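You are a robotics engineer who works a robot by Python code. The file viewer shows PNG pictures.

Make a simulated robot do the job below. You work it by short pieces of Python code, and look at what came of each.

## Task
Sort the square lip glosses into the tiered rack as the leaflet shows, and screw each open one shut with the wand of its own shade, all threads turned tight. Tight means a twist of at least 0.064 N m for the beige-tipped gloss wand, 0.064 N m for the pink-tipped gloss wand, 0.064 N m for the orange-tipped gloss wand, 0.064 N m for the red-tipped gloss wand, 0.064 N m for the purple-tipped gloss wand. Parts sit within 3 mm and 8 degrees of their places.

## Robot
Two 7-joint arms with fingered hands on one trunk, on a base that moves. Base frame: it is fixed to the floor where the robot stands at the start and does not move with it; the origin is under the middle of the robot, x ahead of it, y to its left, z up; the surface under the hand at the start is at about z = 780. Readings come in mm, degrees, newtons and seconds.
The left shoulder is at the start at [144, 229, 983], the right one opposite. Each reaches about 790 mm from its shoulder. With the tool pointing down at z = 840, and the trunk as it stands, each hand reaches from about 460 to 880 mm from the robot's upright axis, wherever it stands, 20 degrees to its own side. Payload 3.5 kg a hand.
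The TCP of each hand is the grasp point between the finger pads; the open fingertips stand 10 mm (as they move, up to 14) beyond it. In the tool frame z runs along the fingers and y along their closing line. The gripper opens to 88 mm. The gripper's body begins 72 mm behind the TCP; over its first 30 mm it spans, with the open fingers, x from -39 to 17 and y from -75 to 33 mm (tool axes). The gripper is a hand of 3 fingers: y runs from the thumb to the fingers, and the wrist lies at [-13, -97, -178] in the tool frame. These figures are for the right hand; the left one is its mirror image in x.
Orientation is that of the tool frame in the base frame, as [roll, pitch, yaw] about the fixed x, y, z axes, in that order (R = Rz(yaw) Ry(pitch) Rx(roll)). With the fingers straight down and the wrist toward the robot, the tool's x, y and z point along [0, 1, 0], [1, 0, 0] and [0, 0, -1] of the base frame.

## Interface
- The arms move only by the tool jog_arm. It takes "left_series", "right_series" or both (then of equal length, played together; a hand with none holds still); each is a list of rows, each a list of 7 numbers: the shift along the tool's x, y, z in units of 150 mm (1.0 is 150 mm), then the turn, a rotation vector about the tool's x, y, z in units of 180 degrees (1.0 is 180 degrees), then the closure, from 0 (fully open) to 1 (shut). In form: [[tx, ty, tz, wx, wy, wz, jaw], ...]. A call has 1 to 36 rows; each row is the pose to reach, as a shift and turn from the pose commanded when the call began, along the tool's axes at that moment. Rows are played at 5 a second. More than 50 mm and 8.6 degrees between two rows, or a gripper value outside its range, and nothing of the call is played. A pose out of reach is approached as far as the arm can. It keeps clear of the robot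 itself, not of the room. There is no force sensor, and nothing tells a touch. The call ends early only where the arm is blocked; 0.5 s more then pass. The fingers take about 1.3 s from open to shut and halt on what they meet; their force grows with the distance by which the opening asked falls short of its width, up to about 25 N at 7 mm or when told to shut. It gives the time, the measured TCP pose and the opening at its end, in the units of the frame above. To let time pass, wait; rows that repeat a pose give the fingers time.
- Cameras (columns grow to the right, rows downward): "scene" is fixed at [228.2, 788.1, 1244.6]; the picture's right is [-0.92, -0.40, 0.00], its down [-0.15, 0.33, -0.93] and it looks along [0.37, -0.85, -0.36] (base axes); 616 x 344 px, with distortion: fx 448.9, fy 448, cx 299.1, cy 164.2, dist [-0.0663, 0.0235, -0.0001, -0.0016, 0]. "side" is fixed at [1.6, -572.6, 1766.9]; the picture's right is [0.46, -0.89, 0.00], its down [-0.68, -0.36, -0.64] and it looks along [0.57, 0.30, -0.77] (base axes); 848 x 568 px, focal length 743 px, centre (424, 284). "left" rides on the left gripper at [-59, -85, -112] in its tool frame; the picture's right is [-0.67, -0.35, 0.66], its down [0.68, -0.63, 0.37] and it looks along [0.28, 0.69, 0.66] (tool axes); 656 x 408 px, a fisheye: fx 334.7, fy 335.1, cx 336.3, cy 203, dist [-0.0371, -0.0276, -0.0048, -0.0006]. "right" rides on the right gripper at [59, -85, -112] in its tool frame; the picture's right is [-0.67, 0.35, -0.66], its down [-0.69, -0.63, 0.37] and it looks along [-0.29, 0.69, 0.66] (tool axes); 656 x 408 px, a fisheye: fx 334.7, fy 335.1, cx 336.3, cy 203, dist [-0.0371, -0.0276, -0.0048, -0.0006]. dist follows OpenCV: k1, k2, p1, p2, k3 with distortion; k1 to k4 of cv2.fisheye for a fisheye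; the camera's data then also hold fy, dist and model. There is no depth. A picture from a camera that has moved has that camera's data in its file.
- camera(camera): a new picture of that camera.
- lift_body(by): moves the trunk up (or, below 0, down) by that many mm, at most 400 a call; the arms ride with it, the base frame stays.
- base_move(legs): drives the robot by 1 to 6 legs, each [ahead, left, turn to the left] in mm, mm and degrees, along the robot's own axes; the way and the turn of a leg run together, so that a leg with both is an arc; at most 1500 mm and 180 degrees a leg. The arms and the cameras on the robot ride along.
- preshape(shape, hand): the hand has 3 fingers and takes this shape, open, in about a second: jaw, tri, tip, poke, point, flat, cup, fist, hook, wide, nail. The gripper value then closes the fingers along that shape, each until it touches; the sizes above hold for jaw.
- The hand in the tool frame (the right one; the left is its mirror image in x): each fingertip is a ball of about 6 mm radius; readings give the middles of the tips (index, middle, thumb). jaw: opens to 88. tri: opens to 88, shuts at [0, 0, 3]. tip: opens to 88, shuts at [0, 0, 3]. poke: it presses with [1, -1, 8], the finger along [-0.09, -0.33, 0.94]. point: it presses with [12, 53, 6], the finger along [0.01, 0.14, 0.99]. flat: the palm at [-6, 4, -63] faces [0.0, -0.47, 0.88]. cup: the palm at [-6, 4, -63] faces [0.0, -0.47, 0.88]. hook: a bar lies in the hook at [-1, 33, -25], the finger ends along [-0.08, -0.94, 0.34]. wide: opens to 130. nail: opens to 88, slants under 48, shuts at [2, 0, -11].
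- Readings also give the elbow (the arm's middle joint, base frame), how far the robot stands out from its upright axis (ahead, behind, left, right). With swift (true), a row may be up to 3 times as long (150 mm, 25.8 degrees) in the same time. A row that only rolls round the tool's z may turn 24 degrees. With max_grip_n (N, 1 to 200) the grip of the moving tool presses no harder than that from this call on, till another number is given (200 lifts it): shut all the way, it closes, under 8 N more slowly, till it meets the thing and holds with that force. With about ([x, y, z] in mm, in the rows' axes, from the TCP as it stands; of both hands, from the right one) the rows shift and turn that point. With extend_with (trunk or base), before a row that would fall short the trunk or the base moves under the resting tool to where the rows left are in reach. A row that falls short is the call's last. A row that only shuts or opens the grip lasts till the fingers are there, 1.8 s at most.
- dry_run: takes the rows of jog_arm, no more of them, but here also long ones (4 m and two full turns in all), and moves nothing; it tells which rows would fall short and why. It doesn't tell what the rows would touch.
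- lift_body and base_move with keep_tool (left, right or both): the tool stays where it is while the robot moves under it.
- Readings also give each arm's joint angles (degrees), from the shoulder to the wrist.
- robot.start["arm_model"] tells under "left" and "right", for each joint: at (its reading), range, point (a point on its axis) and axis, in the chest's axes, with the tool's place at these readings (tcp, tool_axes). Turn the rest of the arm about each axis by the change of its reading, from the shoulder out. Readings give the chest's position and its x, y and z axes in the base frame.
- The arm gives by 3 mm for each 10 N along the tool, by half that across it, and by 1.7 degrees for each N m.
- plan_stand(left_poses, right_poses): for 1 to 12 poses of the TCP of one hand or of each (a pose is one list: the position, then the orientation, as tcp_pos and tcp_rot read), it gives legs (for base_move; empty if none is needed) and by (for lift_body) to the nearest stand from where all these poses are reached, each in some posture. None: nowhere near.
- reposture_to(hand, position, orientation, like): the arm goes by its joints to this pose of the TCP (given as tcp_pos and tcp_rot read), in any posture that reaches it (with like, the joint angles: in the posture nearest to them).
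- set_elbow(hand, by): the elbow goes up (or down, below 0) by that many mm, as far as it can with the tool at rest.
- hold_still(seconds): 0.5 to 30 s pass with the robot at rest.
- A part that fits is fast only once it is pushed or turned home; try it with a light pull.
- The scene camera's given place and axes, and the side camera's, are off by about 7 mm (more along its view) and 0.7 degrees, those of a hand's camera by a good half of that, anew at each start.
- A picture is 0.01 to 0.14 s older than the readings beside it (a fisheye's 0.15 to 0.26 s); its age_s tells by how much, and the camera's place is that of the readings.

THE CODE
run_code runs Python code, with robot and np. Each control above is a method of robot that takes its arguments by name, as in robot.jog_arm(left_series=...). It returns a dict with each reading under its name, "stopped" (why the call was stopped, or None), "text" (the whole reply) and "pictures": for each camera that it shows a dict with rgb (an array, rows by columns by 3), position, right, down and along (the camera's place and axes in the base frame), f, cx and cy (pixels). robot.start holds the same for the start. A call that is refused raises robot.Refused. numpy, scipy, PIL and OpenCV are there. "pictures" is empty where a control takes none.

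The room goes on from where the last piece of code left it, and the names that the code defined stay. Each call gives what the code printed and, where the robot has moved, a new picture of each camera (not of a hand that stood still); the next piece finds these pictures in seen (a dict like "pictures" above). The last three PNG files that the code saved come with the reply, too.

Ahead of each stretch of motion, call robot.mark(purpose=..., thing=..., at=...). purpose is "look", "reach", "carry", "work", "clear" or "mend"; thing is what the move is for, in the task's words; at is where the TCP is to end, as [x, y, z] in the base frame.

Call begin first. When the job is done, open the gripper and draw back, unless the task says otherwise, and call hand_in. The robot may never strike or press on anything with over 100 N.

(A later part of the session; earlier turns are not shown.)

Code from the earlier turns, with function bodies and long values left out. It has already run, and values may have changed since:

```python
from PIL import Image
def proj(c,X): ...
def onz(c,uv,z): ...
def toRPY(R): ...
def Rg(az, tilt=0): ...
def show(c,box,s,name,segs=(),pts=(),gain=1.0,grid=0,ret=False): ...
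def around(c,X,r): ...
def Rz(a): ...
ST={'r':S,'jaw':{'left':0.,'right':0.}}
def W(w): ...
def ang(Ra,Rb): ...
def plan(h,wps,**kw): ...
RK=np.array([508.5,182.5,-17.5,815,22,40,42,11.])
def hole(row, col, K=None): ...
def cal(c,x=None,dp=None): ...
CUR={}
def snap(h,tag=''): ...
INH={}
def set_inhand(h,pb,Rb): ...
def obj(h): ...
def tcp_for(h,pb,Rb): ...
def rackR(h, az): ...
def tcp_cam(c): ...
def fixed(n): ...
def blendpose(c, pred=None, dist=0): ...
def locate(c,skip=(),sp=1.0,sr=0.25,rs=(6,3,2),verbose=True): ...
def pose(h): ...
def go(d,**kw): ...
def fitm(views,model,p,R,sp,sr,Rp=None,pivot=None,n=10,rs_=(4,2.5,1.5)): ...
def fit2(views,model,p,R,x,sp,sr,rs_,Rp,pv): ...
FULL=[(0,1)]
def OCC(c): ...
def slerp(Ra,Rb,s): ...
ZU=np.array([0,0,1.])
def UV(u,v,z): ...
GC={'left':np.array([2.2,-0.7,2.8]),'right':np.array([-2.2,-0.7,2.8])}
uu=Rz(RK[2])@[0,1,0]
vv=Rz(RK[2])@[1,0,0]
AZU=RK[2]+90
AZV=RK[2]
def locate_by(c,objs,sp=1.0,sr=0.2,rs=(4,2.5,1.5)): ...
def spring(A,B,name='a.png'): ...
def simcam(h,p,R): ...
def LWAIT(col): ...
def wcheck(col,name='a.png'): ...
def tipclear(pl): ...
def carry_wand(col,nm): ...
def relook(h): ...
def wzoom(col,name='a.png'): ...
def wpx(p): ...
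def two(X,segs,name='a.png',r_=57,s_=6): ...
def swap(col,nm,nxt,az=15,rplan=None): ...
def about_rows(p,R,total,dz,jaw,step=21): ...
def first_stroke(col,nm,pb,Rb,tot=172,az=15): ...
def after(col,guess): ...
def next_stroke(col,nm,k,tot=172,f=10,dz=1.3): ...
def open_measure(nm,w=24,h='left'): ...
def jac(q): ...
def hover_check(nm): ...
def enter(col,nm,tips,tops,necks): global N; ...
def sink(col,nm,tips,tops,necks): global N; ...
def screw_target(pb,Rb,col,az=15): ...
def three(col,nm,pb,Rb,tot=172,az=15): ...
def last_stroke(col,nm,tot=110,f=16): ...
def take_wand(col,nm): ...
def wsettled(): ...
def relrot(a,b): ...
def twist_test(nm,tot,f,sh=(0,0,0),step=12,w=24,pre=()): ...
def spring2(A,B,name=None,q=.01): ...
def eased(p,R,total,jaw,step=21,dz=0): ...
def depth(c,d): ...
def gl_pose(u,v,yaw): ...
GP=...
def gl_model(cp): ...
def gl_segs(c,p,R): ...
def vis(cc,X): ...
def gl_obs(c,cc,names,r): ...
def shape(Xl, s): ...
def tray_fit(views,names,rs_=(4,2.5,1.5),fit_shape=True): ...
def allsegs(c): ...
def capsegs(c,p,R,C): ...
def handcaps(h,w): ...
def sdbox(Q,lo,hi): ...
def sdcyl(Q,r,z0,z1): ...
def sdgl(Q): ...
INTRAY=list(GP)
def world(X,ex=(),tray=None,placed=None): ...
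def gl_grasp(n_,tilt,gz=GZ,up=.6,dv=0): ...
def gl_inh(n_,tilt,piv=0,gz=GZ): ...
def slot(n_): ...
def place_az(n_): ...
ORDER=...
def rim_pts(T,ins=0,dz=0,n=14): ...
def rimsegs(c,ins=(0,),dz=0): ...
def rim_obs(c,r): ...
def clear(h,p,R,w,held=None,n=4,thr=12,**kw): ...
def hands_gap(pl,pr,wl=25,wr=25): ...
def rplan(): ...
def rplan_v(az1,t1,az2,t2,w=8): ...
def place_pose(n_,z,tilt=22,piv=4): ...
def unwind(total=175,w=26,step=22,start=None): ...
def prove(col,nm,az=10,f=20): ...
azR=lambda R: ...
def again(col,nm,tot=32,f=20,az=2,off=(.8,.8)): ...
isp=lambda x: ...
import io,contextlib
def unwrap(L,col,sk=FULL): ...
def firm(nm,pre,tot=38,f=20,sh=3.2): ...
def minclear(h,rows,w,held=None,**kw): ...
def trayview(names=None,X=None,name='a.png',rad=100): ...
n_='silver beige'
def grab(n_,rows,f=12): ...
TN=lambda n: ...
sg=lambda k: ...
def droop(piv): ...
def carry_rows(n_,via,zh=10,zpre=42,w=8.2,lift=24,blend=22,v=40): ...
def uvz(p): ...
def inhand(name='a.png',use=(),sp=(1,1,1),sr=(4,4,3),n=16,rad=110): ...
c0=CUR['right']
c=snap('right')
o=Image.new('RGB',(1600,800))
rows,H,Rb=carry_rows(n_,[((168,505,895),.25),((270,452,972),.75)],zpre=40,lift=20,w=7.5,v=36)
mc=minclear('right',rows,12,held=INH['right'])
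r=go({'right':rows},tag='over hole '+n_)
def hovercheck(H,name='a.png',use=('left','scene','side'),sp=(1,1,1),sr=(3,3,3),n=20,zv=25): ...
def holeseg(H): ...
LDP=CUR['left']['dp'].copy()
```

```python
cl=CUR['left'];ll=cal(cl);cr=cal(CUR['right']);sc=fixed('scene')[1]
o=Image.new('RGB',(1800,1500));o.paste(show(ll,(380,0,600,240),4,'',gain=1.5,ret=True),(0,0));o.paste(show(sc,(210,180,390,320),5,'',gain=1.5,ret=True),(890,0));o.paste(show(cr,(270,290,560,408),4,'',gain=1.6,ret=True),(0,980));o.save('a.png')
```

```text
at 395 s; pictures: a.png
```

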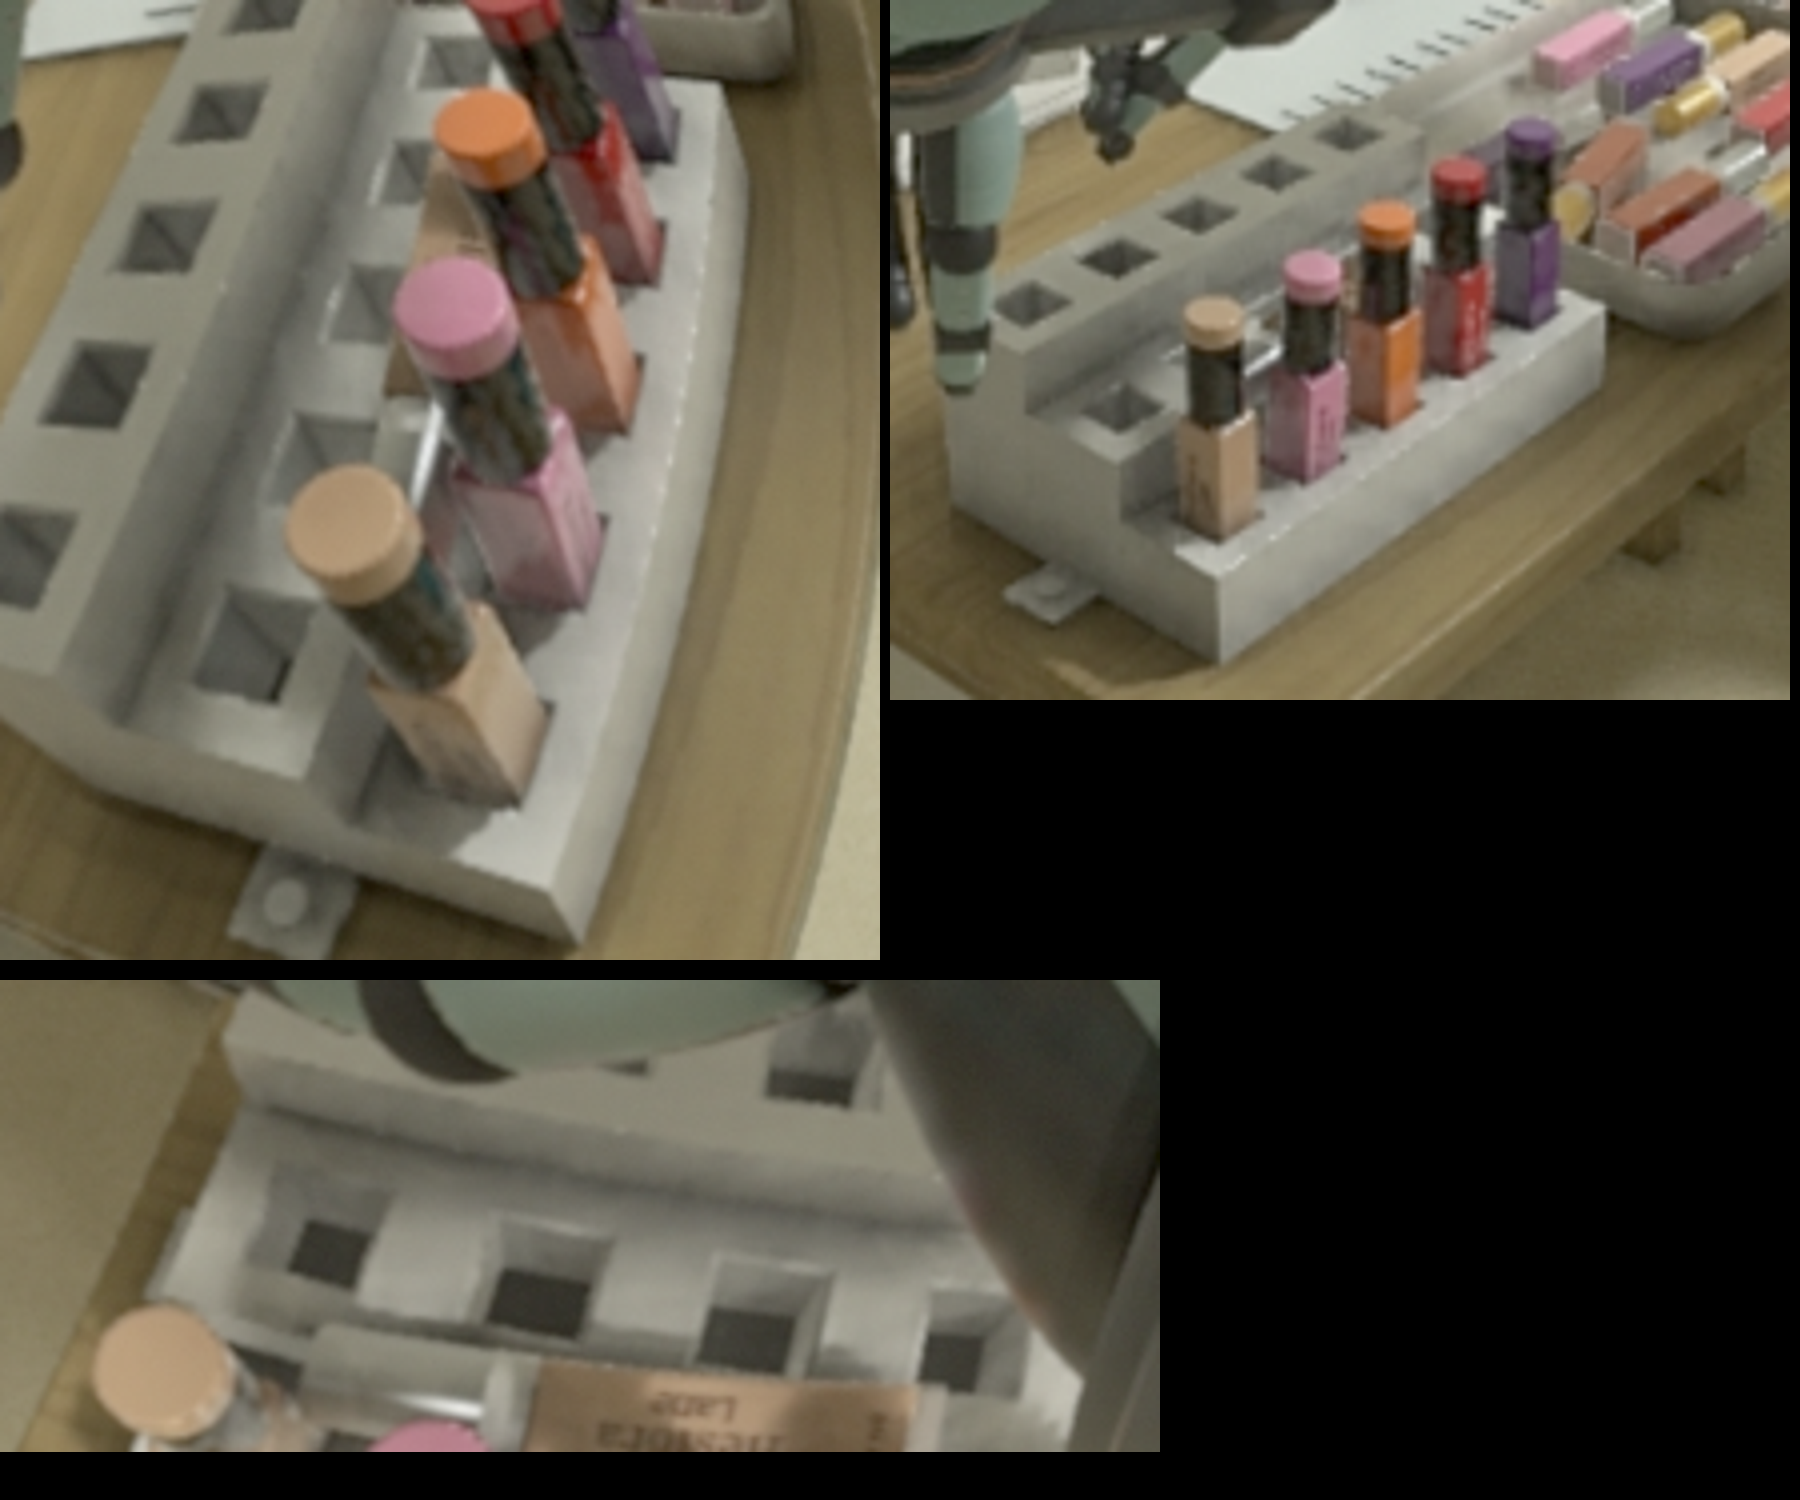

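```python
cr=snap('right');blendpose(cr);rr=locate(cr,skip=FULL);cl=snap('left');blendpose(cl);cl['dp0']=LDP.copy();ll=locate(cl,skip=FULL);SC=fixed('scene')
print(ST['r']['right_fingertips'],ST['r']['t'])
a=np.array([270+945/4,290+(1385-980)/4]);b=np.array([270+540/4,290+(1362-980)/4]);print(uvz(onz(rr,a,853)[0] if np.ndim(onz(rr,a,853))>1 else onz(rr,a,853)),uvz(np.ravel(onz(rr,b,853))))
best=[]
for v0 in(404,408,412):
  for roll in(0,20,-20):
    pb=UV(283,v0,845);Rb=np.c_[ZU,np.cross(uu,ZU),uu]@Rz(roll)
    with contextlib.redirect_stdout(io.StringIO()): o=fitm([(cr,rr),(cl,ll)],gl_model,pb,Rb,(2,2,4),(2,2,10),Rp=Rb,pivot=(0,0,45),n=8)
    best.append((fit2.cost,o))
best.sort(key=lambda a:a[0]);pb,Rb=best[0][1];print([round(b[0]) for b in best]);pb,Rb=fitm([(cr,rr),(cl,ll)],gl_model,pb,Rb,(1.5,1.5,2),(1.5,1.5,5),Rp=Rb,pivot=(0,0,45),n=15)
print(uvz(pb),uvz(pb+Rb[:,2]*101),np.array([uu,vv,ZU])@Rb);DB=pb,Rb
o=Image.new('RGB',(1800,1500));o.paste(show(ll,(420,10,560,170),6,'',gl_segs(ll,*DB),gain=1.5,ret=True),(0,0));o.paste(show(SC[1],(250,200,360,290),8,'',gl_segs(SC[1],*DB),gain=1.5,ret=True),(890,0));o.paste(show(rr,(290,330,540,408),6,'',gl_segs(rr,*DB),gain=1.6,ret=True),(0,980));o.save('a.png')
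```

```text
locate n 24 in 18 rms px 0.44 shift from first guess [ 0.03  0.83  0.49  0.14 -0.05  0.14]
locate n 55 in 45 rms px 0.43 shift from first guess [-0.88  0.06 -0.81 -0.09  0.1   0.05]
[[7.4, -0.8, 2.3], [-9.0, 2.2, 2.6], [-0.5, 0.8, 1.2]] 391.1
[297.6 415.6 853. ] [362.8 409.8 853. ]
[85, 90, 90, 91, 93, 93, 95, 96, 100]
fit n 70/128 in 49 x [ 0.47 -0.34  0.99 -0.7  -1.18 -0.38] sd [0.4  0.37 0.29 0.51 0.62 1.75] costs [np.float64(85.6), np.float64(86.3), np.float64(86.3), np.float64(86.5)]
[285.  403.2 847.7] [386.  405.7 845.1] [[ 0.02 -0.03  1.  ]
 [ 0.29  0.96  0.03]
 [ 0.96 -0.29 -0.03]]
at 399 s; pictures: a.png
```

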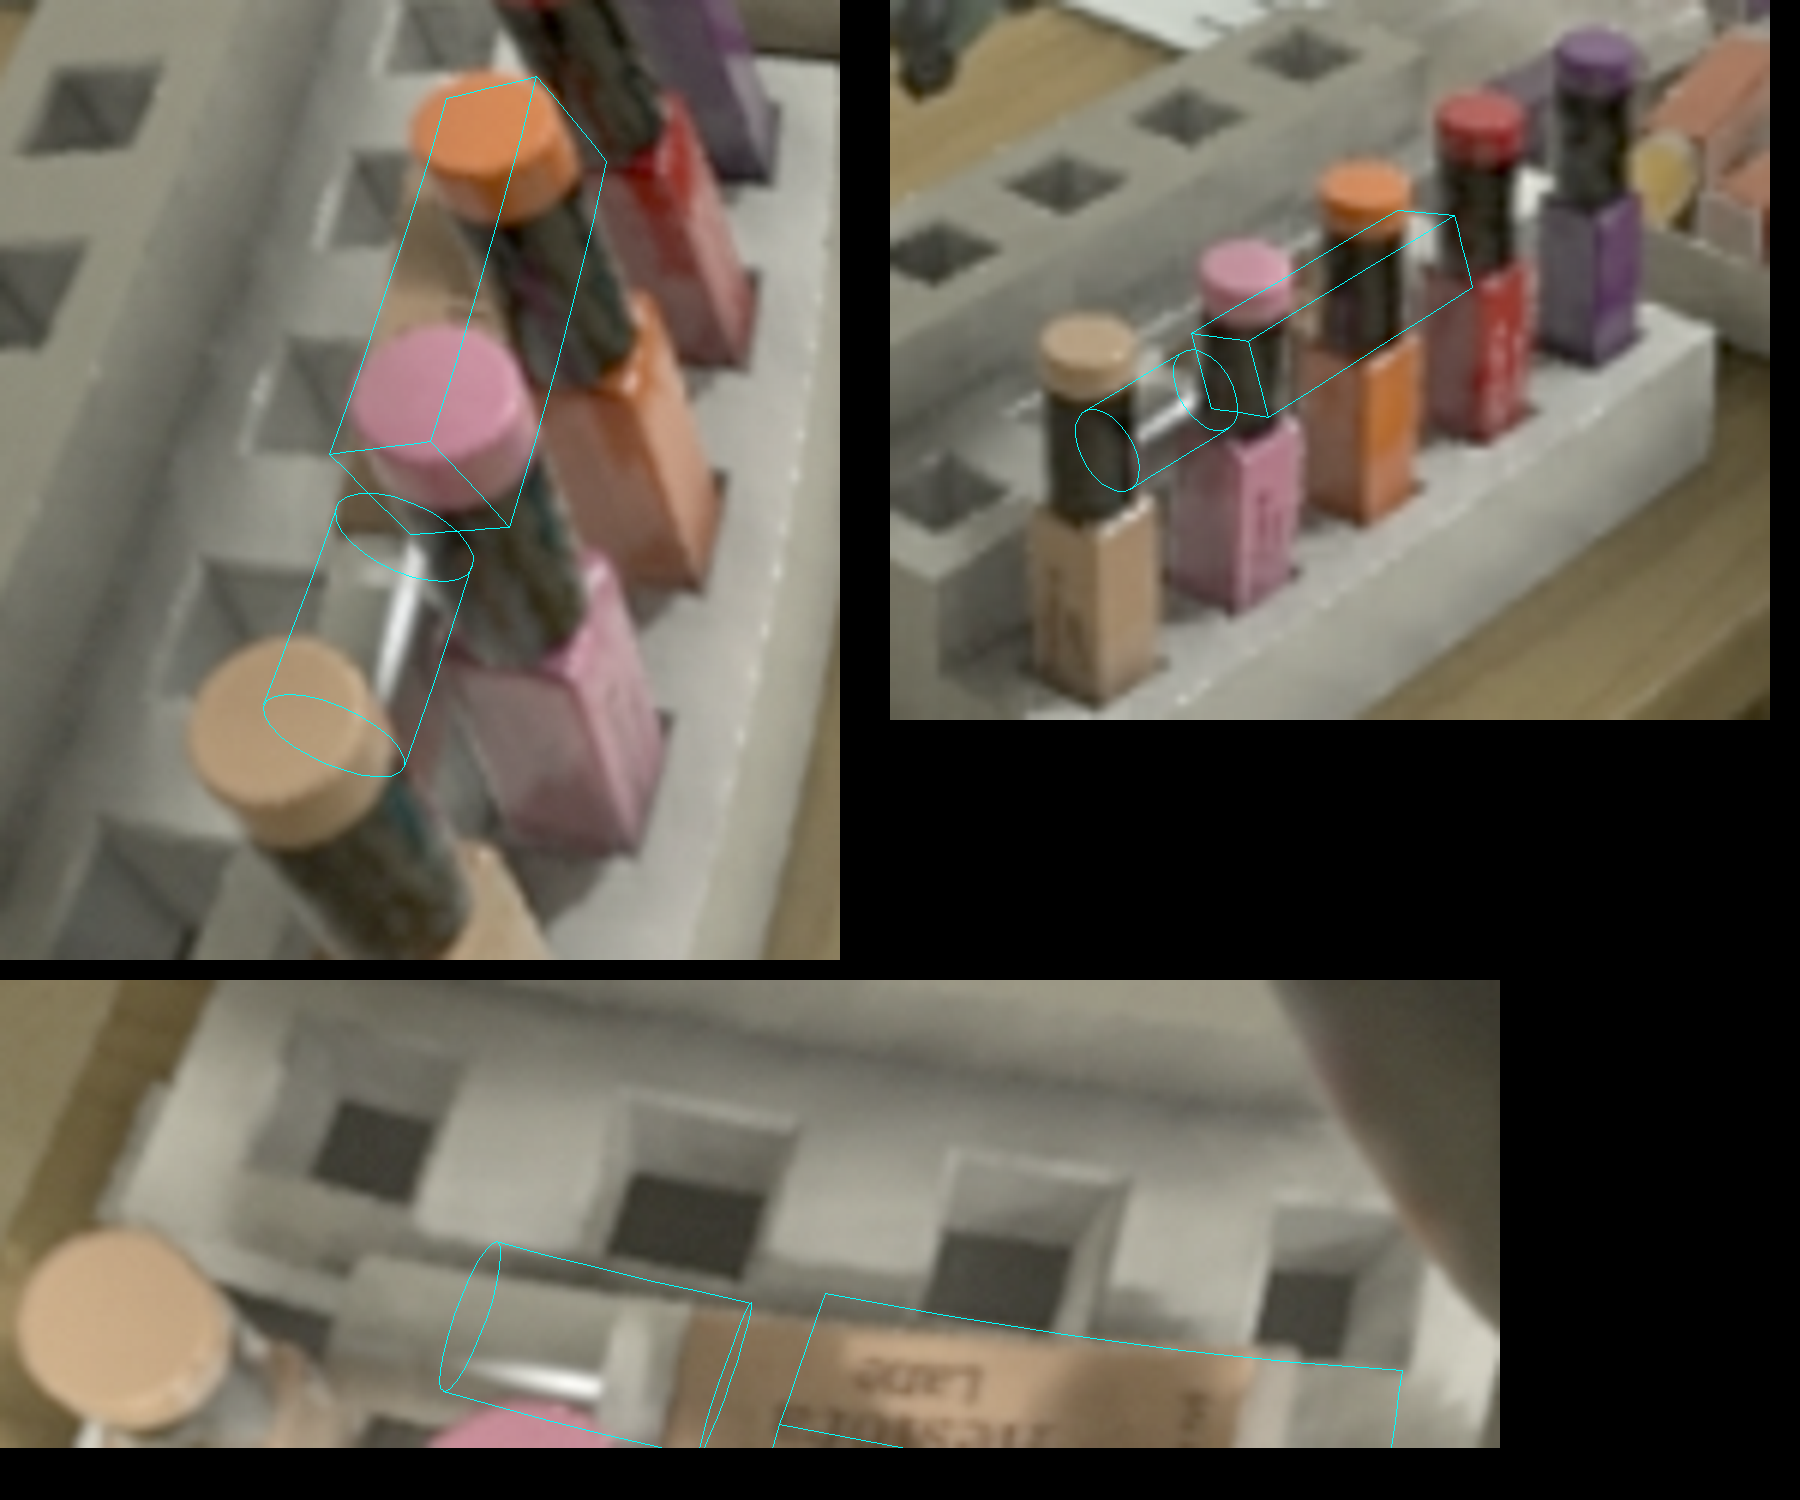

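```python
best=[]
for v0 in(404,407):
  for roll in(0,15,-15,30,-30):
    pb=UV(297,v0,844);Rb=np.c_[ZU,np.cross(uu,ZU),uu]@Rz(roll)
    with contextlib.redirect_stdout(io.StringIO()): o=fitm([(cr,rr),(cl,ll)],gl_model,pb,Rb,(2,2,2),(2,2,7),Rp=Rb,pivot=(0,0,45),n=6)
    best.append((fit2.cost,o))
best.sort(key=lambda a:a[0])
for b in best: print(round(b[0]),uvz(b[1][0]),uvz(b[1][0]+b[1][1][:,2]*101),np.degrees(np.arcsin(b[1][1][:,0]@vv)).round())
pb,Rb=best[0][1];DB=pb,Rb
o=Image.new('RGB',(1800,1500));o.paste(show(ll,(420,10,560,170),6,'',gl_segs(ll,*DB),gain=1.5,ret=True),(0,0));o.paste(show(SC[1],(250,200,360,290),8,'',gl_segs(SC[1],*DB),gain=1.5,ret=True),(890,0));o.paste(show(rr,(290,330,540,408),6,'',gl_segs(rr,*DB),gain=1.6,ret=True),(0,980));o.save('a.png')
```

```text
72 [297.4 409.2 845. ] [398.2 402.2 843.2] -15.0
77 [297.8 409.1 843.4] [398.7 406.  845.2] -14.0
78 [297.2 405.  847. ] [398.1 401.8 844. ] 22.0
79 [297.4 406.4 845.3] [398.2 401.5 844.2] 8.0
79 [296.9 406.3 847.4] [397.9 407.2 845.8] -25.0
80 [297.3 408.6 845.7] [398.3 407.2 846.2] -16.0
84 [297.7 406.4 841.5] [398.6 402.2 839.7] 29.0
86 [297.2 404.9 847.5] [398.1 401.9 843.8] 39.0
88 [297.6 405.4 846.2] [398.5 407.  846.8] -29.0
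92 [297.4 405.6 843.9] [398.4 406.9 845.7] 13.0
at 399 s; pictures: a.png
```

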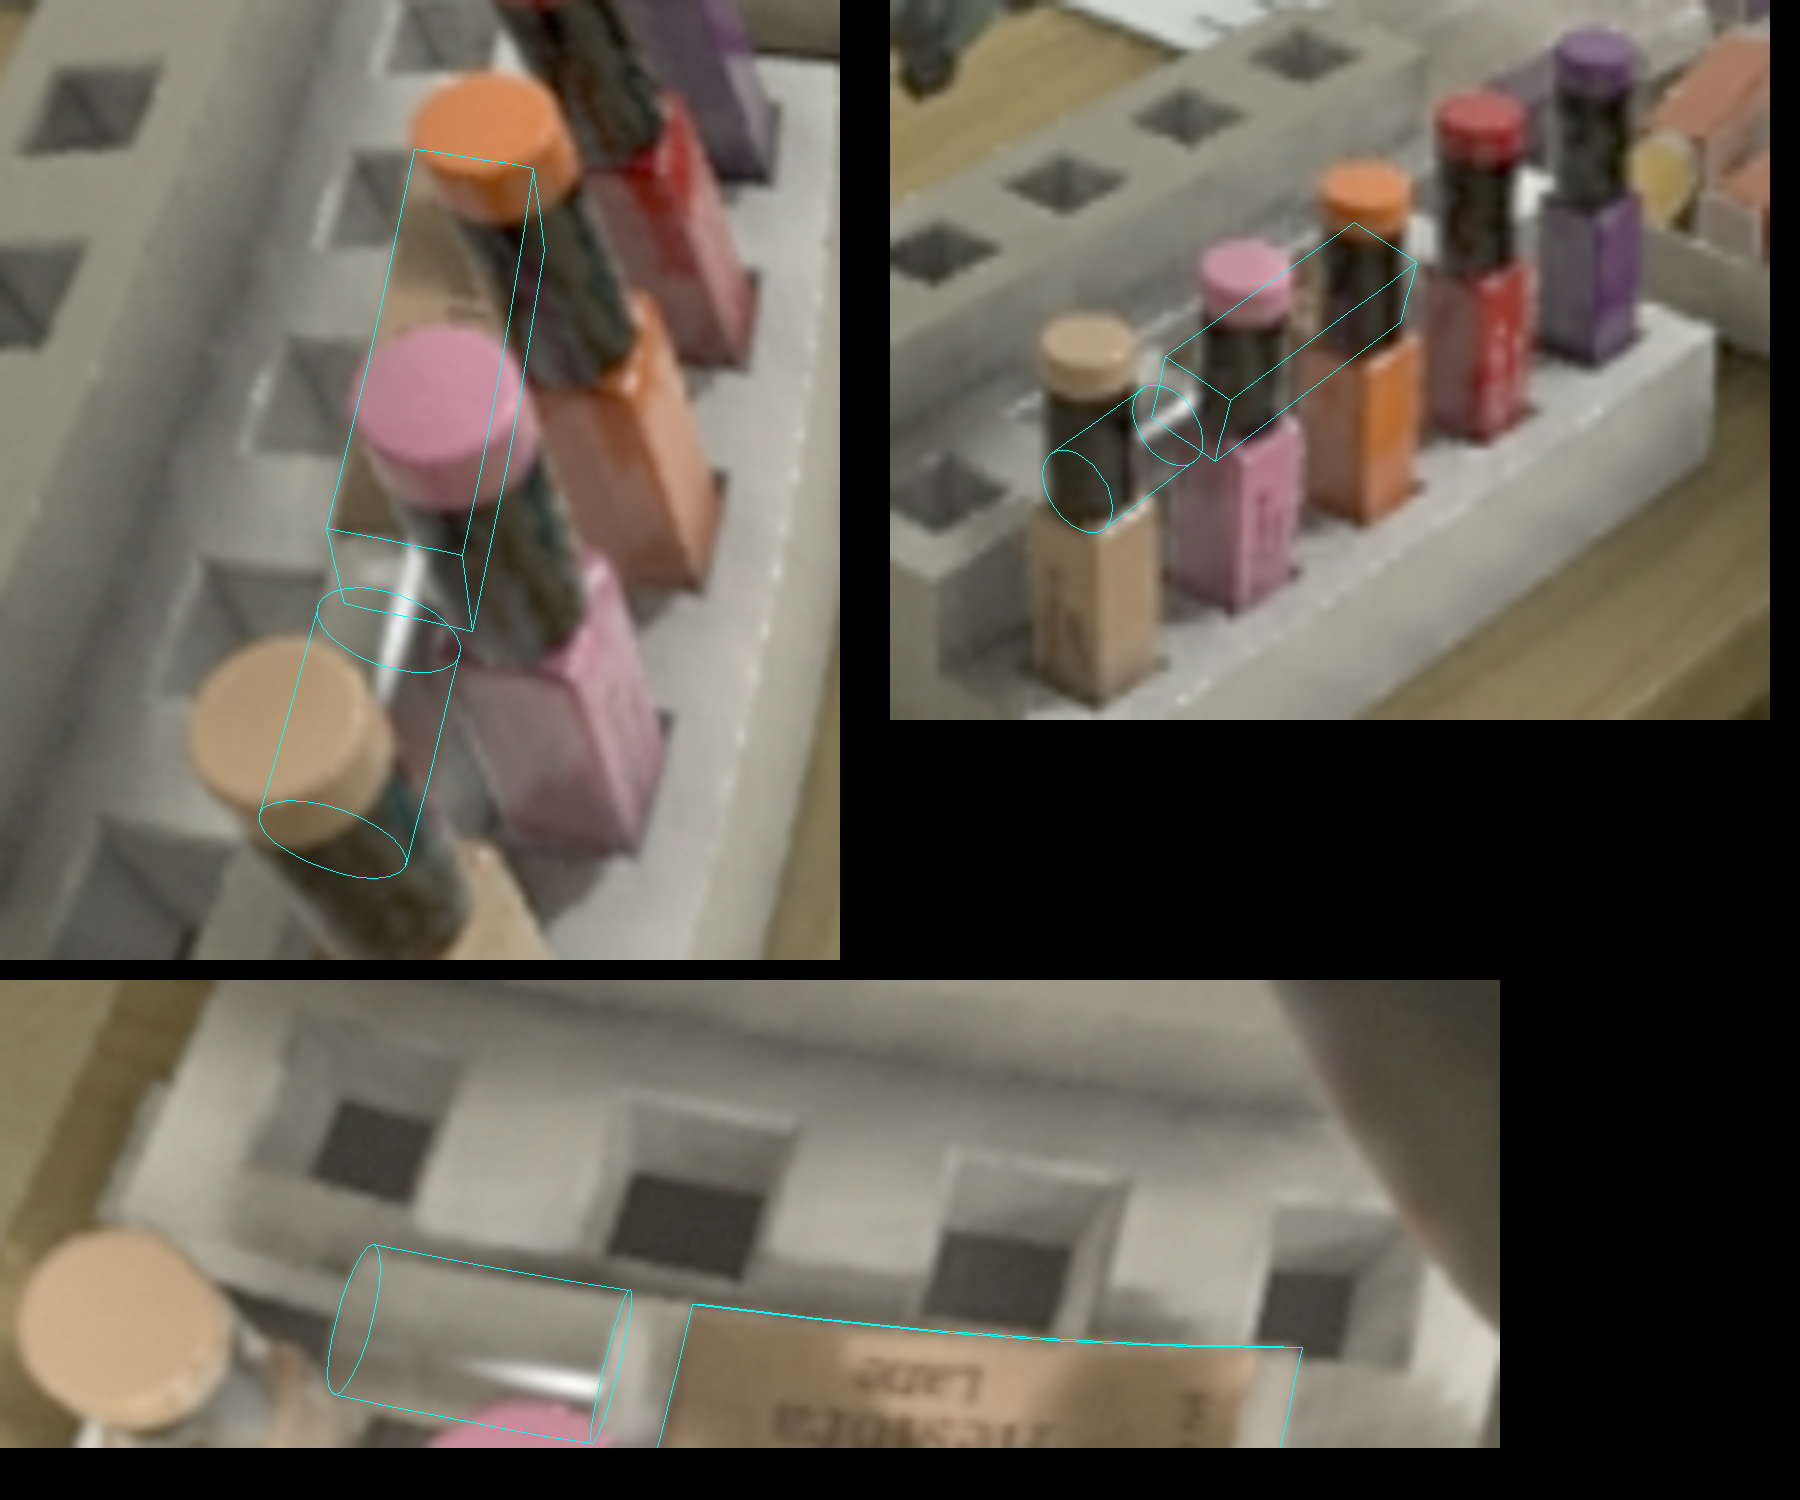

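```python
def inh_for(s,tilt,gz,up):
    # s=+1 cap toward tool +x side
    t=np.radians(tilt);a=np.array([s*np.cos(t),0,-np.sin(t)]);upv=np.array([-s*np.sin(t),0,-np.cos(t)])
    return GC['right']-a*gz-upv*up,np.c_[upv,np.cross(a,upv),a]
def insclear(n_,tilt,gz,d,placed,az=None,w=22,s=None):
    k=INH['right'];s=s or int(np.sign(gl_pose(*GP[n_])[1][:,2]@uu));INH['right']=inh_for(s,tilt,gz,1.9)
    p,R=tcp_for('right',hole(*slot(n_))+[0,0,-d],rackR('right',place_az(n_) if az is None else az));INH['right']=k
    return clear('right',p,R,w,placed=placed,tray=[],n=1,thr=99)[0]
pl=[]
for n in ORDER:
    for tilt in(25,30,35):
        print(n,tilt,[insclear(n,tilt,55.5,d,pl) for d in(10,15,20,26)])
    pl=pl+[slot(n)]
```

```text
silver beige 25 [(4.2, 'thumb', 'in01'), (-0.2, 'flange', 'in03'), (-4.0, 'flange', 'in03'), (-6.8, 'flange', 'in03')]
silver beige 30 [(6.6, 'thumb', 'in01'), (2.8, 'thumb', 'in01'), (-0.7, 'thumb', 'in01'), (-4.4, 'thumb', 'in01')]
silver beige 35 [(6.6, 'thumb', 'in00'), (5.3, 'thumb', 'in01'), (1.8, 'thumb', 'in01'), (-2.7, 'middle tip', 'tier2')]
silver purple 25 [(-5.8, 'index', 'in03'), (-5.8, 'index', 'in03'), (-5.8, 'index', 'in03'), (-5.8, 'index', 'in03')]
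silver purple 30 [(-3.8, 'index', 'in03'), (-5.7, 'index', 'in03'), (-5.7, 'index', 'in03'), (-5.7, 'index', 'in03')]
silver purple 35 [(-0.9, 'index', 'in03'), (-4.8, 'index', 'in03'), (-5.5, 'index', 'in03'), (-5.5, 'index', 'in03')]
silver red 25 [(-5.8, 'index', 'in02'), (-6.3, 'thumb', 'in04'), (-7.8, 'thumb', 'in04'), (-7.8, 'thumb', 'in04')]
silver red 30 [(-3.8, 'index', 'in02'), (-5.7, 'index', 'in02'), (-7.0, 'thumb', 'in04'), (-8.5, 'thumb', 'in04')]
silver red 35 [(-0.9, 'index', 'in02'), (-4.8, 'index', 'in02'), (-5.5, 'index', 'in02'), (-8.1, 'thumb', 'in04')]
silver orange 25 [(-5.8, 'index', 'in01'), (-6.3, 'thumb', 'in03'), (-7.8, 'thumb', 'in03'), (-7.8, 'thumb', 'in03')]
silver orange 30 [(-3.8, 'index', 'in01'), (-5.7, 'index', 'in01'), (-7.0, 'thumb', 'in03'), (-8.5, 'thumb', 'in03')]
silver orange 35 [(-0.9, 'index', 'in01'), (-4.8, 'index', 'in01'), (-5.5, 'index', 'in01'), (-8.1, 'thumb', 'in03')]
silver pink 25 [(-5.8, 'index', 'in00'), (-6.3, 'thumb', 'in02'), (-7.8, 'thumb', 'in02'), (-7.8, 'thumb', 'in02')]
silver pink 30 [(-3.8, 'index', 'in00'), (-5.7, 'index', 'in00'), (-7.0, 'thumb', 'in02'), (-8.5, 'thumb', 'in02')]
silver pink 35 [(-0.9, 'index', 'in00'), (-4.8, 'index', 'in00'), (-5.5, 'index', 'in00'), (-8.1, 'thumb', 'in02')]
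gold beige 25 [(4.2, 'thumb', 'in11'), (-0.2, 'flange', 'in13'), (-4.0, 'flange', 'in13'), (-6.8, 'flange', 'in13')]
gold beige 30 [(6.6, 'thumb', 'in11'), (2.8, 'thumb', 'in11'), (-0.7, 'thumb', 'in11'), (-4.4, 'thumb', 'in11')]
gold beige 35 [(6.6, 'thumb', 'in10'), (5.3, 'thumb', 'in11'), (1.8, 'thumb', 'in11'), (-2.1, 'thumb', 'in11')]
gold pink 25 [(-5.8, 'index', 'in10'), (-6.3, 'thumb', 'in12'), (-7.8, 'thumb', 'in12'), (-7.8, 'thumb', 'in12')]
gold pink 30 [(-3.8, 'index', 'in10'), (-5.7, 'index', 'in10'), (-7.0, 'thumb', 'in12'), (-8.5, 'thumb', 'in12')]
gold pink 35 [(-0.9, 'index', 'in10'), (-4.8, 'index', 'in10'), (-5.5, 'index', 'in10'), (-8.1, 'thumb', 'in12')]
gold orange 25 [(4.2, 'thumb', 'in13'), (0.3, 'thumb', 'in13'), (-3.1, 'thumb', 'in13'), (-6.0, 'thumb', 'in13')]
gold orange 30 [(6.6, 'thumb', 'in13'), (2.8, 'thumb', 'in13'), (-0.7, 'thumb', 'in13'), (-4.4, 'thumb', 'in13')]
gold orange 35 [(6.6, 'thumb', 'in12'), (5.3, 'thumb', 'in13'), (1.8, 'thumb', 'in13'), (-2.1, 'thumb', 'in13')]
gold red 25 [(4.2, 'thumb', 'in14'), (0.3, 'thumb', 'in14'), (-3.1, 'thumb', 'in14'), (-6.0, 'thumb', 'in14')]
gold red 30 [(6.6, 'thumb', 'in14'), (2.8, 'thumb', 'in14'), (-0.7, 'thumb', 'in14'), (-4.4, 'thumb', 'in14')]
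gold red 35 [(6.6, 'thumb', 'in13'), (5.3, 'thumb', 'in14'), (1.8, 'thumb', 'in14'), (-2.1, 'thumb', 'in14')]
gold purple 25 [(-5.8, 'index', 'in13'), (-5.8, 'index', 'in13'), (-5.8, 'index', 'in13'), (-5.8, 'index', 'in13')]
gold purple 30 [(-3.8, 'index', 'in13'), (-5.7, 'index', 'in13'), (-5.7, 'index', 'in13'), (-5.7, 'index', 'in13')]
gold purple 35 [(-0.9, 'index', 'in13'), (-4.8, 'index', 'in13'), (-5.5, 'index', 'in13'), (-5.5, 'index', 'in13')]
at 399 s; pictures: none, as the robot has not moved
```

```python
def capgrasp(h,pb,Rb,tilt,gz=87.5,up=0,dv=0):
    a=Rb[:,2];s=np.sign(a@uu);x=a*s;az=np.degrees(np.arctan2(x[1],x[0]))-90
    Rk=Rg(az,-s*tilt);return pb+a*gz+[0,0,up]+Rk[:,1]*dv-Rk@GC[h],Rk
DBm=(UV(297.4,408.5,844.6),None);a=UV(398.2,403.5,844)-DBm[0];a/=np.linalg.norm(a);x=ZU*np.cos(.26)-vv*np.sin(.26);x-=a*(a@x);x/=np.linalg.norm(x);DBm=(DBm[0],np.c_[x,np.cross(a,x),a])
for tilt in(0,5,10):
  for gz in(86,88,90):
    tg,Rk=capgrasp('left',*DBm,tilt,gz);print(tilt,gz,uvz(tg),[min([clear('left',tg+[0,0,z],Rk,22,tray=[],n=1,thr=99)[0] for z in zs]) for zs in((55,45,35,25,15),(8,4))],clear('left',tg,Rk,22,tray=[],n=3))
tg,Rk=capgrasp('left',*DBm,5,88);INH['left']=(Rk.T@(DBm[0]-tg),Rk.T@DBm[1]);H=hole(1,0)
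for az in(AZV-90,AZV,AZU):
    Rb=rackR('left',az);out=[]
    for d in(-10,10,15,20,27):
        p,R=tcp_for('left',H+[0,0,-d],Rb);out.append(clear('left',p,R,22,tray=[],n=1,thr=99)[0])
    print(round(az),'toolz',np.round([R[:,2]@uu,R[:,2]@vv,R[2,2]],2),out)
print(robot.start['arm_model']['left'].keys() if isinstance(robot.start['arm_model']['left'],dict) else '',[j['range'] for j in robot.start['arm_model']['left']['joints']] if 'joints' in robot.start['arm_model']['left'] else robot.start['arm_model']['left'])
```

```text
0 86 [381.1 405.  846.9] [(-5.2, 'thumb', 'in01'), (-5.2, 'thumb', 'in01')] [(-5.2, 'thumb', 'in01'), (1.3, 'index tip', 'tier1'), (11.4, 'thumb', 'in00')]
0 88 [383.1 404.9 846.9] [(-3.2, 'thumb', 'in01'), (-3.2, 'thumb', 'in01')] [(-3.5, 'thumb', 'in01'), (1.3, 'index tip', 'tier1'), (9.4, 'thumb', 'in00')]
0 90 [385.1 404.8 846.9] [(-1.3, 'thumb', 'in01'), (-1.3, 'thumb', 'in01')] [(-2.2, 'thumb', 'in01'), (1.3, 'index tip', 'tier1'), (7.5, 'thumb', 'in00')]
5 86 [381.4 405.  847.1] [(-4.3, 'thumb', 'in01'), (-4.3, 'thumb', 'in01')] [(-4.3, 'thumb', 'in01'), (0.7, 'middle tip', 'tier1'), (8.6, 'thumb', 'in00')]
5 88 [383.4 404.9 847.1] [(-2.3, 'thumb', 'in01'), (-2.3, 'thumb', 'in01')] [(-2.3, 'thumb', 'in01'), (0.7, 'middle tip', 'tier1'), (6.9, 'thumb', 'in00')]
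5 90 [385.4 404.8 847. ] [(-0.3, 'thumb', 'in01'), (-0.3, 'thumb', 'in01')] [(-0.3, 'thumb', 'in01'), (0.6, 'middle tip', 'tier1'), (5.2, 'thumb', 'in00')]
10 86 [381.6 405.  847.2] [(-3.4, 'thumb tip', 'in01'), (-3.4, 'thumb tip', 'in01')] [(-3.3, 'thumb', 'in01'), (0.1, 'middle tip', 'tier1'), (4.9, 'thumb', 'in00')]
10 88 [383.6 404.9 847.2] [(-1.4, 'thumb tip', 'in01'), (-1.4, 'thumb', 'in01')] [(-1.4, 'thumb', 'in01'), (0.0, 'middle tip', 'tier1'), (3.3, 'thumb', 'in00')]
10 90 [385.6 404.8 847.2] [(0.6, 'thumb tip', 'in01'), (0.6, 'thumb', 'in01')] [(0.0, 'middle tip', 'tier1'), (0.6, 'thumb', 'in01'), (1.7, 'thumb', 'in00')]
-108 toolz [ 0.26  0.96 -0.08] [(30.5, 'index', 'in01'), (10.5, 'index', 'in01'), (5.5, 'index', 'in01'), (0.5, 'index', 'in01'), (-6.5, 'index', 'in01')]
-18 toolz [ 0.96 -0.26 -0.08] [(-6.6, 'camera', 'in04'), (-6.6, 'camera', 'in04'), (-9.1, 'camera', 'in04'), (-9.6, 'camera', 'in04'), (-9.6, 'camera', 'in04')]
72 toolz [-0.26 -0.96 -0.08] [(44.9, 'index tip', 'in00'), (31.7, 'index tip', 'in00'), (29.4, 'index tip', 'in00'), (27.7, 'index tip', 'in00'), (25.3, 'palm', 'tier2')]
dict_keys(['at', 'range', 'point', 'axis', 'slides', 'tcp', 'tool_axes']) {'at': [159.76, 47.26, -79.57, 95.76, 142.4, -118.16, 122.96], 'range': [[-66.0, 170.0], [-23.0, 147.0], [-147.0, 147.0], [2.0, 144.0], [-164.0, 164.0], [-164.0, 164.0], [-172.0, 172.0]], 'point': [[36.1, 174.3, -0.1], [42.9, 230.4, 36.7], [69.7, 252.0, 120.3], [132.0, 274.6, 322.4], [137.7, 188.4, 364.1], [131.8, -3.5, 394.6], [179.5, -3.6, 367.2]], 'axis': [[0.0006, -0.9557, -0.2943], [-0.9396, -0.1013, 0.3271], [-0.296, -0.2397, -0.9246], [0.9552, -0.0752, -0.2863], [0.0306, 0.9871, -0.1572], [-0.7955, 0.4706, -0.3816], [-0.867, 0.0013, 0.4983]], 'slides': [False, False, False, False, False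, False, False], 'tcp': [290.7, -16.5, 269.1], 'tool_axes': [[0.0003, 1.0, -0.0019], [0.9197, 0.0005, 0.3925], [0.3925, -0.0019, -0.9197]]}
at 399 s; pictures: none, as the robot has not moved
```

```python
def camat(h,p,R):
    c=cal(CUR[h]);p0,R0=pose(h);Q=R@R0.T;k=dict(c);k['position']=p+Q@(c['position']-p0)
    for a in('right','down','along'): k[a]=Q@c[a]
    return k
DBm=(UV(297.4,409,845.2),None);a=UV(398.2,404,844.4)-DBm[0];a/=np.linalg.norm(a);x=ZU*np.cos(.26)-vv*np.sin(.26);x-=a*(a@x);x/=np.linalg.norm(x);DBm=(DBm[0],np.c_[x,np.cross(a,x),a])
tgL,RkL=capgrasp('left',*DBm,8,89.5,up=-.7);print(uvz(tgL),clear('left',tgL,RkL,22,tray=[],n=3))
T=np.array([hole(1,0),hole(1,0)+[0,0,70],DBm[0]+DBm[1][:,2]*88,DBm[0]+DBm[1][:,2]*10]);p0,R0=pose('right');res=[]
Rn=gl_grasp('silver purple',11)[1]
for az in range(-20,50,10):
  for tilt in range(-50,11,10):
    R=Rg(az,tilt)
    for u in(170,200,230,260):
      for v in(450,480,510):
        for z in(890,910,930):
            p=UV(u,v,z);k=camat('right',p,R)
            if not all(vis(k,X) for X in T): continue
            uv=proj(k,T)
            if (uv[:,1]>385).any() or (uv[:,1]<20).any() or (uv[:,0]>295).any() or (np.hypot(uv[:,0]-336,uv[:,1]-203)>305).any(): continue
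            res.append((ang(R0,R)+ang(R,Rn)+.5*np.linalg.norm(k['position']-T[2]),az,tilt,u,v,z,uvz(k['position']),uv.round().tolist()))
res.sort(key=lambda a:a[0]);n=0
for r_ in res:
    p,R=UV(*r_[3:6]),Rg(*r_[1:3]);g=hands_gap([(tgL+[0,0,z],RkL) for z in(0,60,130)],[(p,R)]);cl_=clear('right',p,R,21,n=1,thr=99)[0]
    if min(g)>25 and cl_[0]>12: print(round(r_[0]),r_[1:],g,cl_);n+=1
    if n>8: break
```

```text
[385.  405.4 846.9] [(-0.4, 'thumb', 'in01'), (0.0, 'middle tip', 'tier1'), (3.1, 'thumb', 'in00')]
151 (-10, 10, 260, 450, 890, array([ 288.8,  364.4, 1009.7]), [[94.0, 148.0], [98.0, 59.0], [81.0, 187.0], [172.0, 290.0]]) [41, 28, 70] (20.8, 'middle tip', 'tier2')
158 (-10, 10, 260, 480, 910, array([ 288.8,  394.4, 1029.7]), [[63.0, 190.0], [51.0, 115.0], [52.0, 233.0], [135.0, 334.0]]) [70, 48, 71] (41.2, 'middle tip', 'tier2')
160 (-10, 10, 260, 450, 910, array([ 288.8,  364.4, 1029.7]), [[95.0, 166.0], [95.0, 89.0], [84.0, 205.0], [169.0, 299.0]]) [54, 26, 55] (37.0, 'thumb tip', 'in04')
166 (0, 10, 260, 480, 890, array([ 273.5,  390.7, 1009.7]), [[86.0, 144.0], [88.0, 55.0], [64.0, 180.0], [130.0, 299.0]]) [67, 58, 88] (21.6, 'middle tip', 'tier2')
167 (-10, 10, 260, 480, 930, array([ 288.8,  394.4, 1049.7]), [[67.0, 205.0], [54.0, 141.0], [58.0, 246.0], [136.0, 339.0]]) [84, 52, 60] (61.1, 'middle tip', 'tier2')
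167 (-10, 10, 230, 450, 910, array([ 258.8,  364.4, 1029.7]), [[77.0, 139.0], [77.0, 62.0], [64.0, 172.0], [133.0, 260.0]]) [73, 52, 74] (40.2, 'thumb tip', 'in04')
168 (0, 10, 260, 450, 890, array([ 273.5,  360.7, 1009.7]), [[123.0, 127.0], [137.0, 40.0], [104.0, 160.0], [175.0, 269.0]]) [51, 40, 78] (20.8, 'middle tip', 'tier2')
169 (-10, 10, 260, 450, 930, array([ 288.8,  364.4, 1049.7]), [[96.0, 182.0], [94.0, 115.0], [87.0, 220.0], [167.0, 306.0]]) [70, 31, 41] (49.1, 'thumb tip', 'in04')
174 (-10, 0, 260, 480, 930, array([ 308.8,  391.8, 1040.9]), [[52.0, 171.0], [49.0, 104.0], [40.0, 215.0], [117.0, 320.0]]) [68, 37, 51] (62.5, 'index tip', 'tier2')
at 399 s; pictures: none, as the robot has not moved
```

```python
RO=UV(245,468,905),Rg(-10,10)
pr=plan('right',[(UV(330,450,935),slerp(pose('right')[1],RO[1],.45),W(21),40),(RO[0],RO[1],W(21),40)],blend=20,w=8.2)
hv=tgL+uu*2.5+[0,0,17]
pl=plan('left',[(UV(455,402,925),slerp(pose('left')[1],RkL,.5),W(22),16),(hv+[0,0,42],RkL,None,26),(hv,RkL,None,16)],blend=9)
pr2=pr+[pr[-1]]*(len(pl)-len(pr))
print(len(pr),len(pl),hands_gap(pl,pr));print(minclear('right',pr,21),minclear('left',pl,22,tray=[]))
assert min(hands_gap(pl,pr))>30
robot.mark(purpose='mend',thing=TN(n_),at=list(tgL))
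go({'left':pl,'right':pr},tag='hover fallen')
ll=locate(CUR['left'],skip=FULL);rr=locate(CUR['right'],skip=FULL);print(uvz(pose('left')[0])-uvz(hv))
o=Image.new('RGB',(1800,900));X=DBm[0]+DBm[1][:,2]*65
o.paste(show(ll,around(ll,X,112),4,'',gl_segs(ll,*DBm),gain=1.5,ret=True),(0,0));o.paste(show(rr,around(rr,X,90),5,'',gl_segs(rr,*DBm),gain=1.5,ret=True),(900,0));o.save('a.png')
```

```text
7 10 [64, 82, 100, 94, 77, 59, 51, 54, 59, 61]
([47.1, 48.3, 51.8, 52.8, 46.6, 38.7, 35.8], (35.8, 'middle tip', 'tier2')) ([68.3, 59.3, 50.7, 38.6, 19.8, 12.6, 5.3, 2.4, 2.1, 2.1], (2.1, 'thumb', 'in01'))
left [503.36 247.53 864.33] [179.99   7.8   75.12] read-cmd [-0.19  0.84  0.69] w 22.4 rows 10 
   q [99.7, 50.4, -119.8, 108.5, 41.2, -39.1, 118.7] elb [333.4, 501.9, 1238.1] t 401.8
right [518.24  90.93 905.76] [-179.94   -9.82   79.68] read-cmd [-2.48 -1.62  0.99] w 21.1 rows 10 
   q [73.8, 40.4, -74.5, 105.7, 64.8, -93.1, 127.4] elb [335.9, -206.2, 1117.7] t 401.8
locate n 49 in 32 rms px 0.38 shift from first guess [ 0.92  0.18 -0.17 -0.06 -0.2   0.13]
locate n 64 in 37 rms px 0.46 shift from first guess [-0.28  0.86  1.1   0.36 -0.09 -0.07]
[1.2 0.8 0.6]
at 402 s; pictures: scene, right, left, side, a.png
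```

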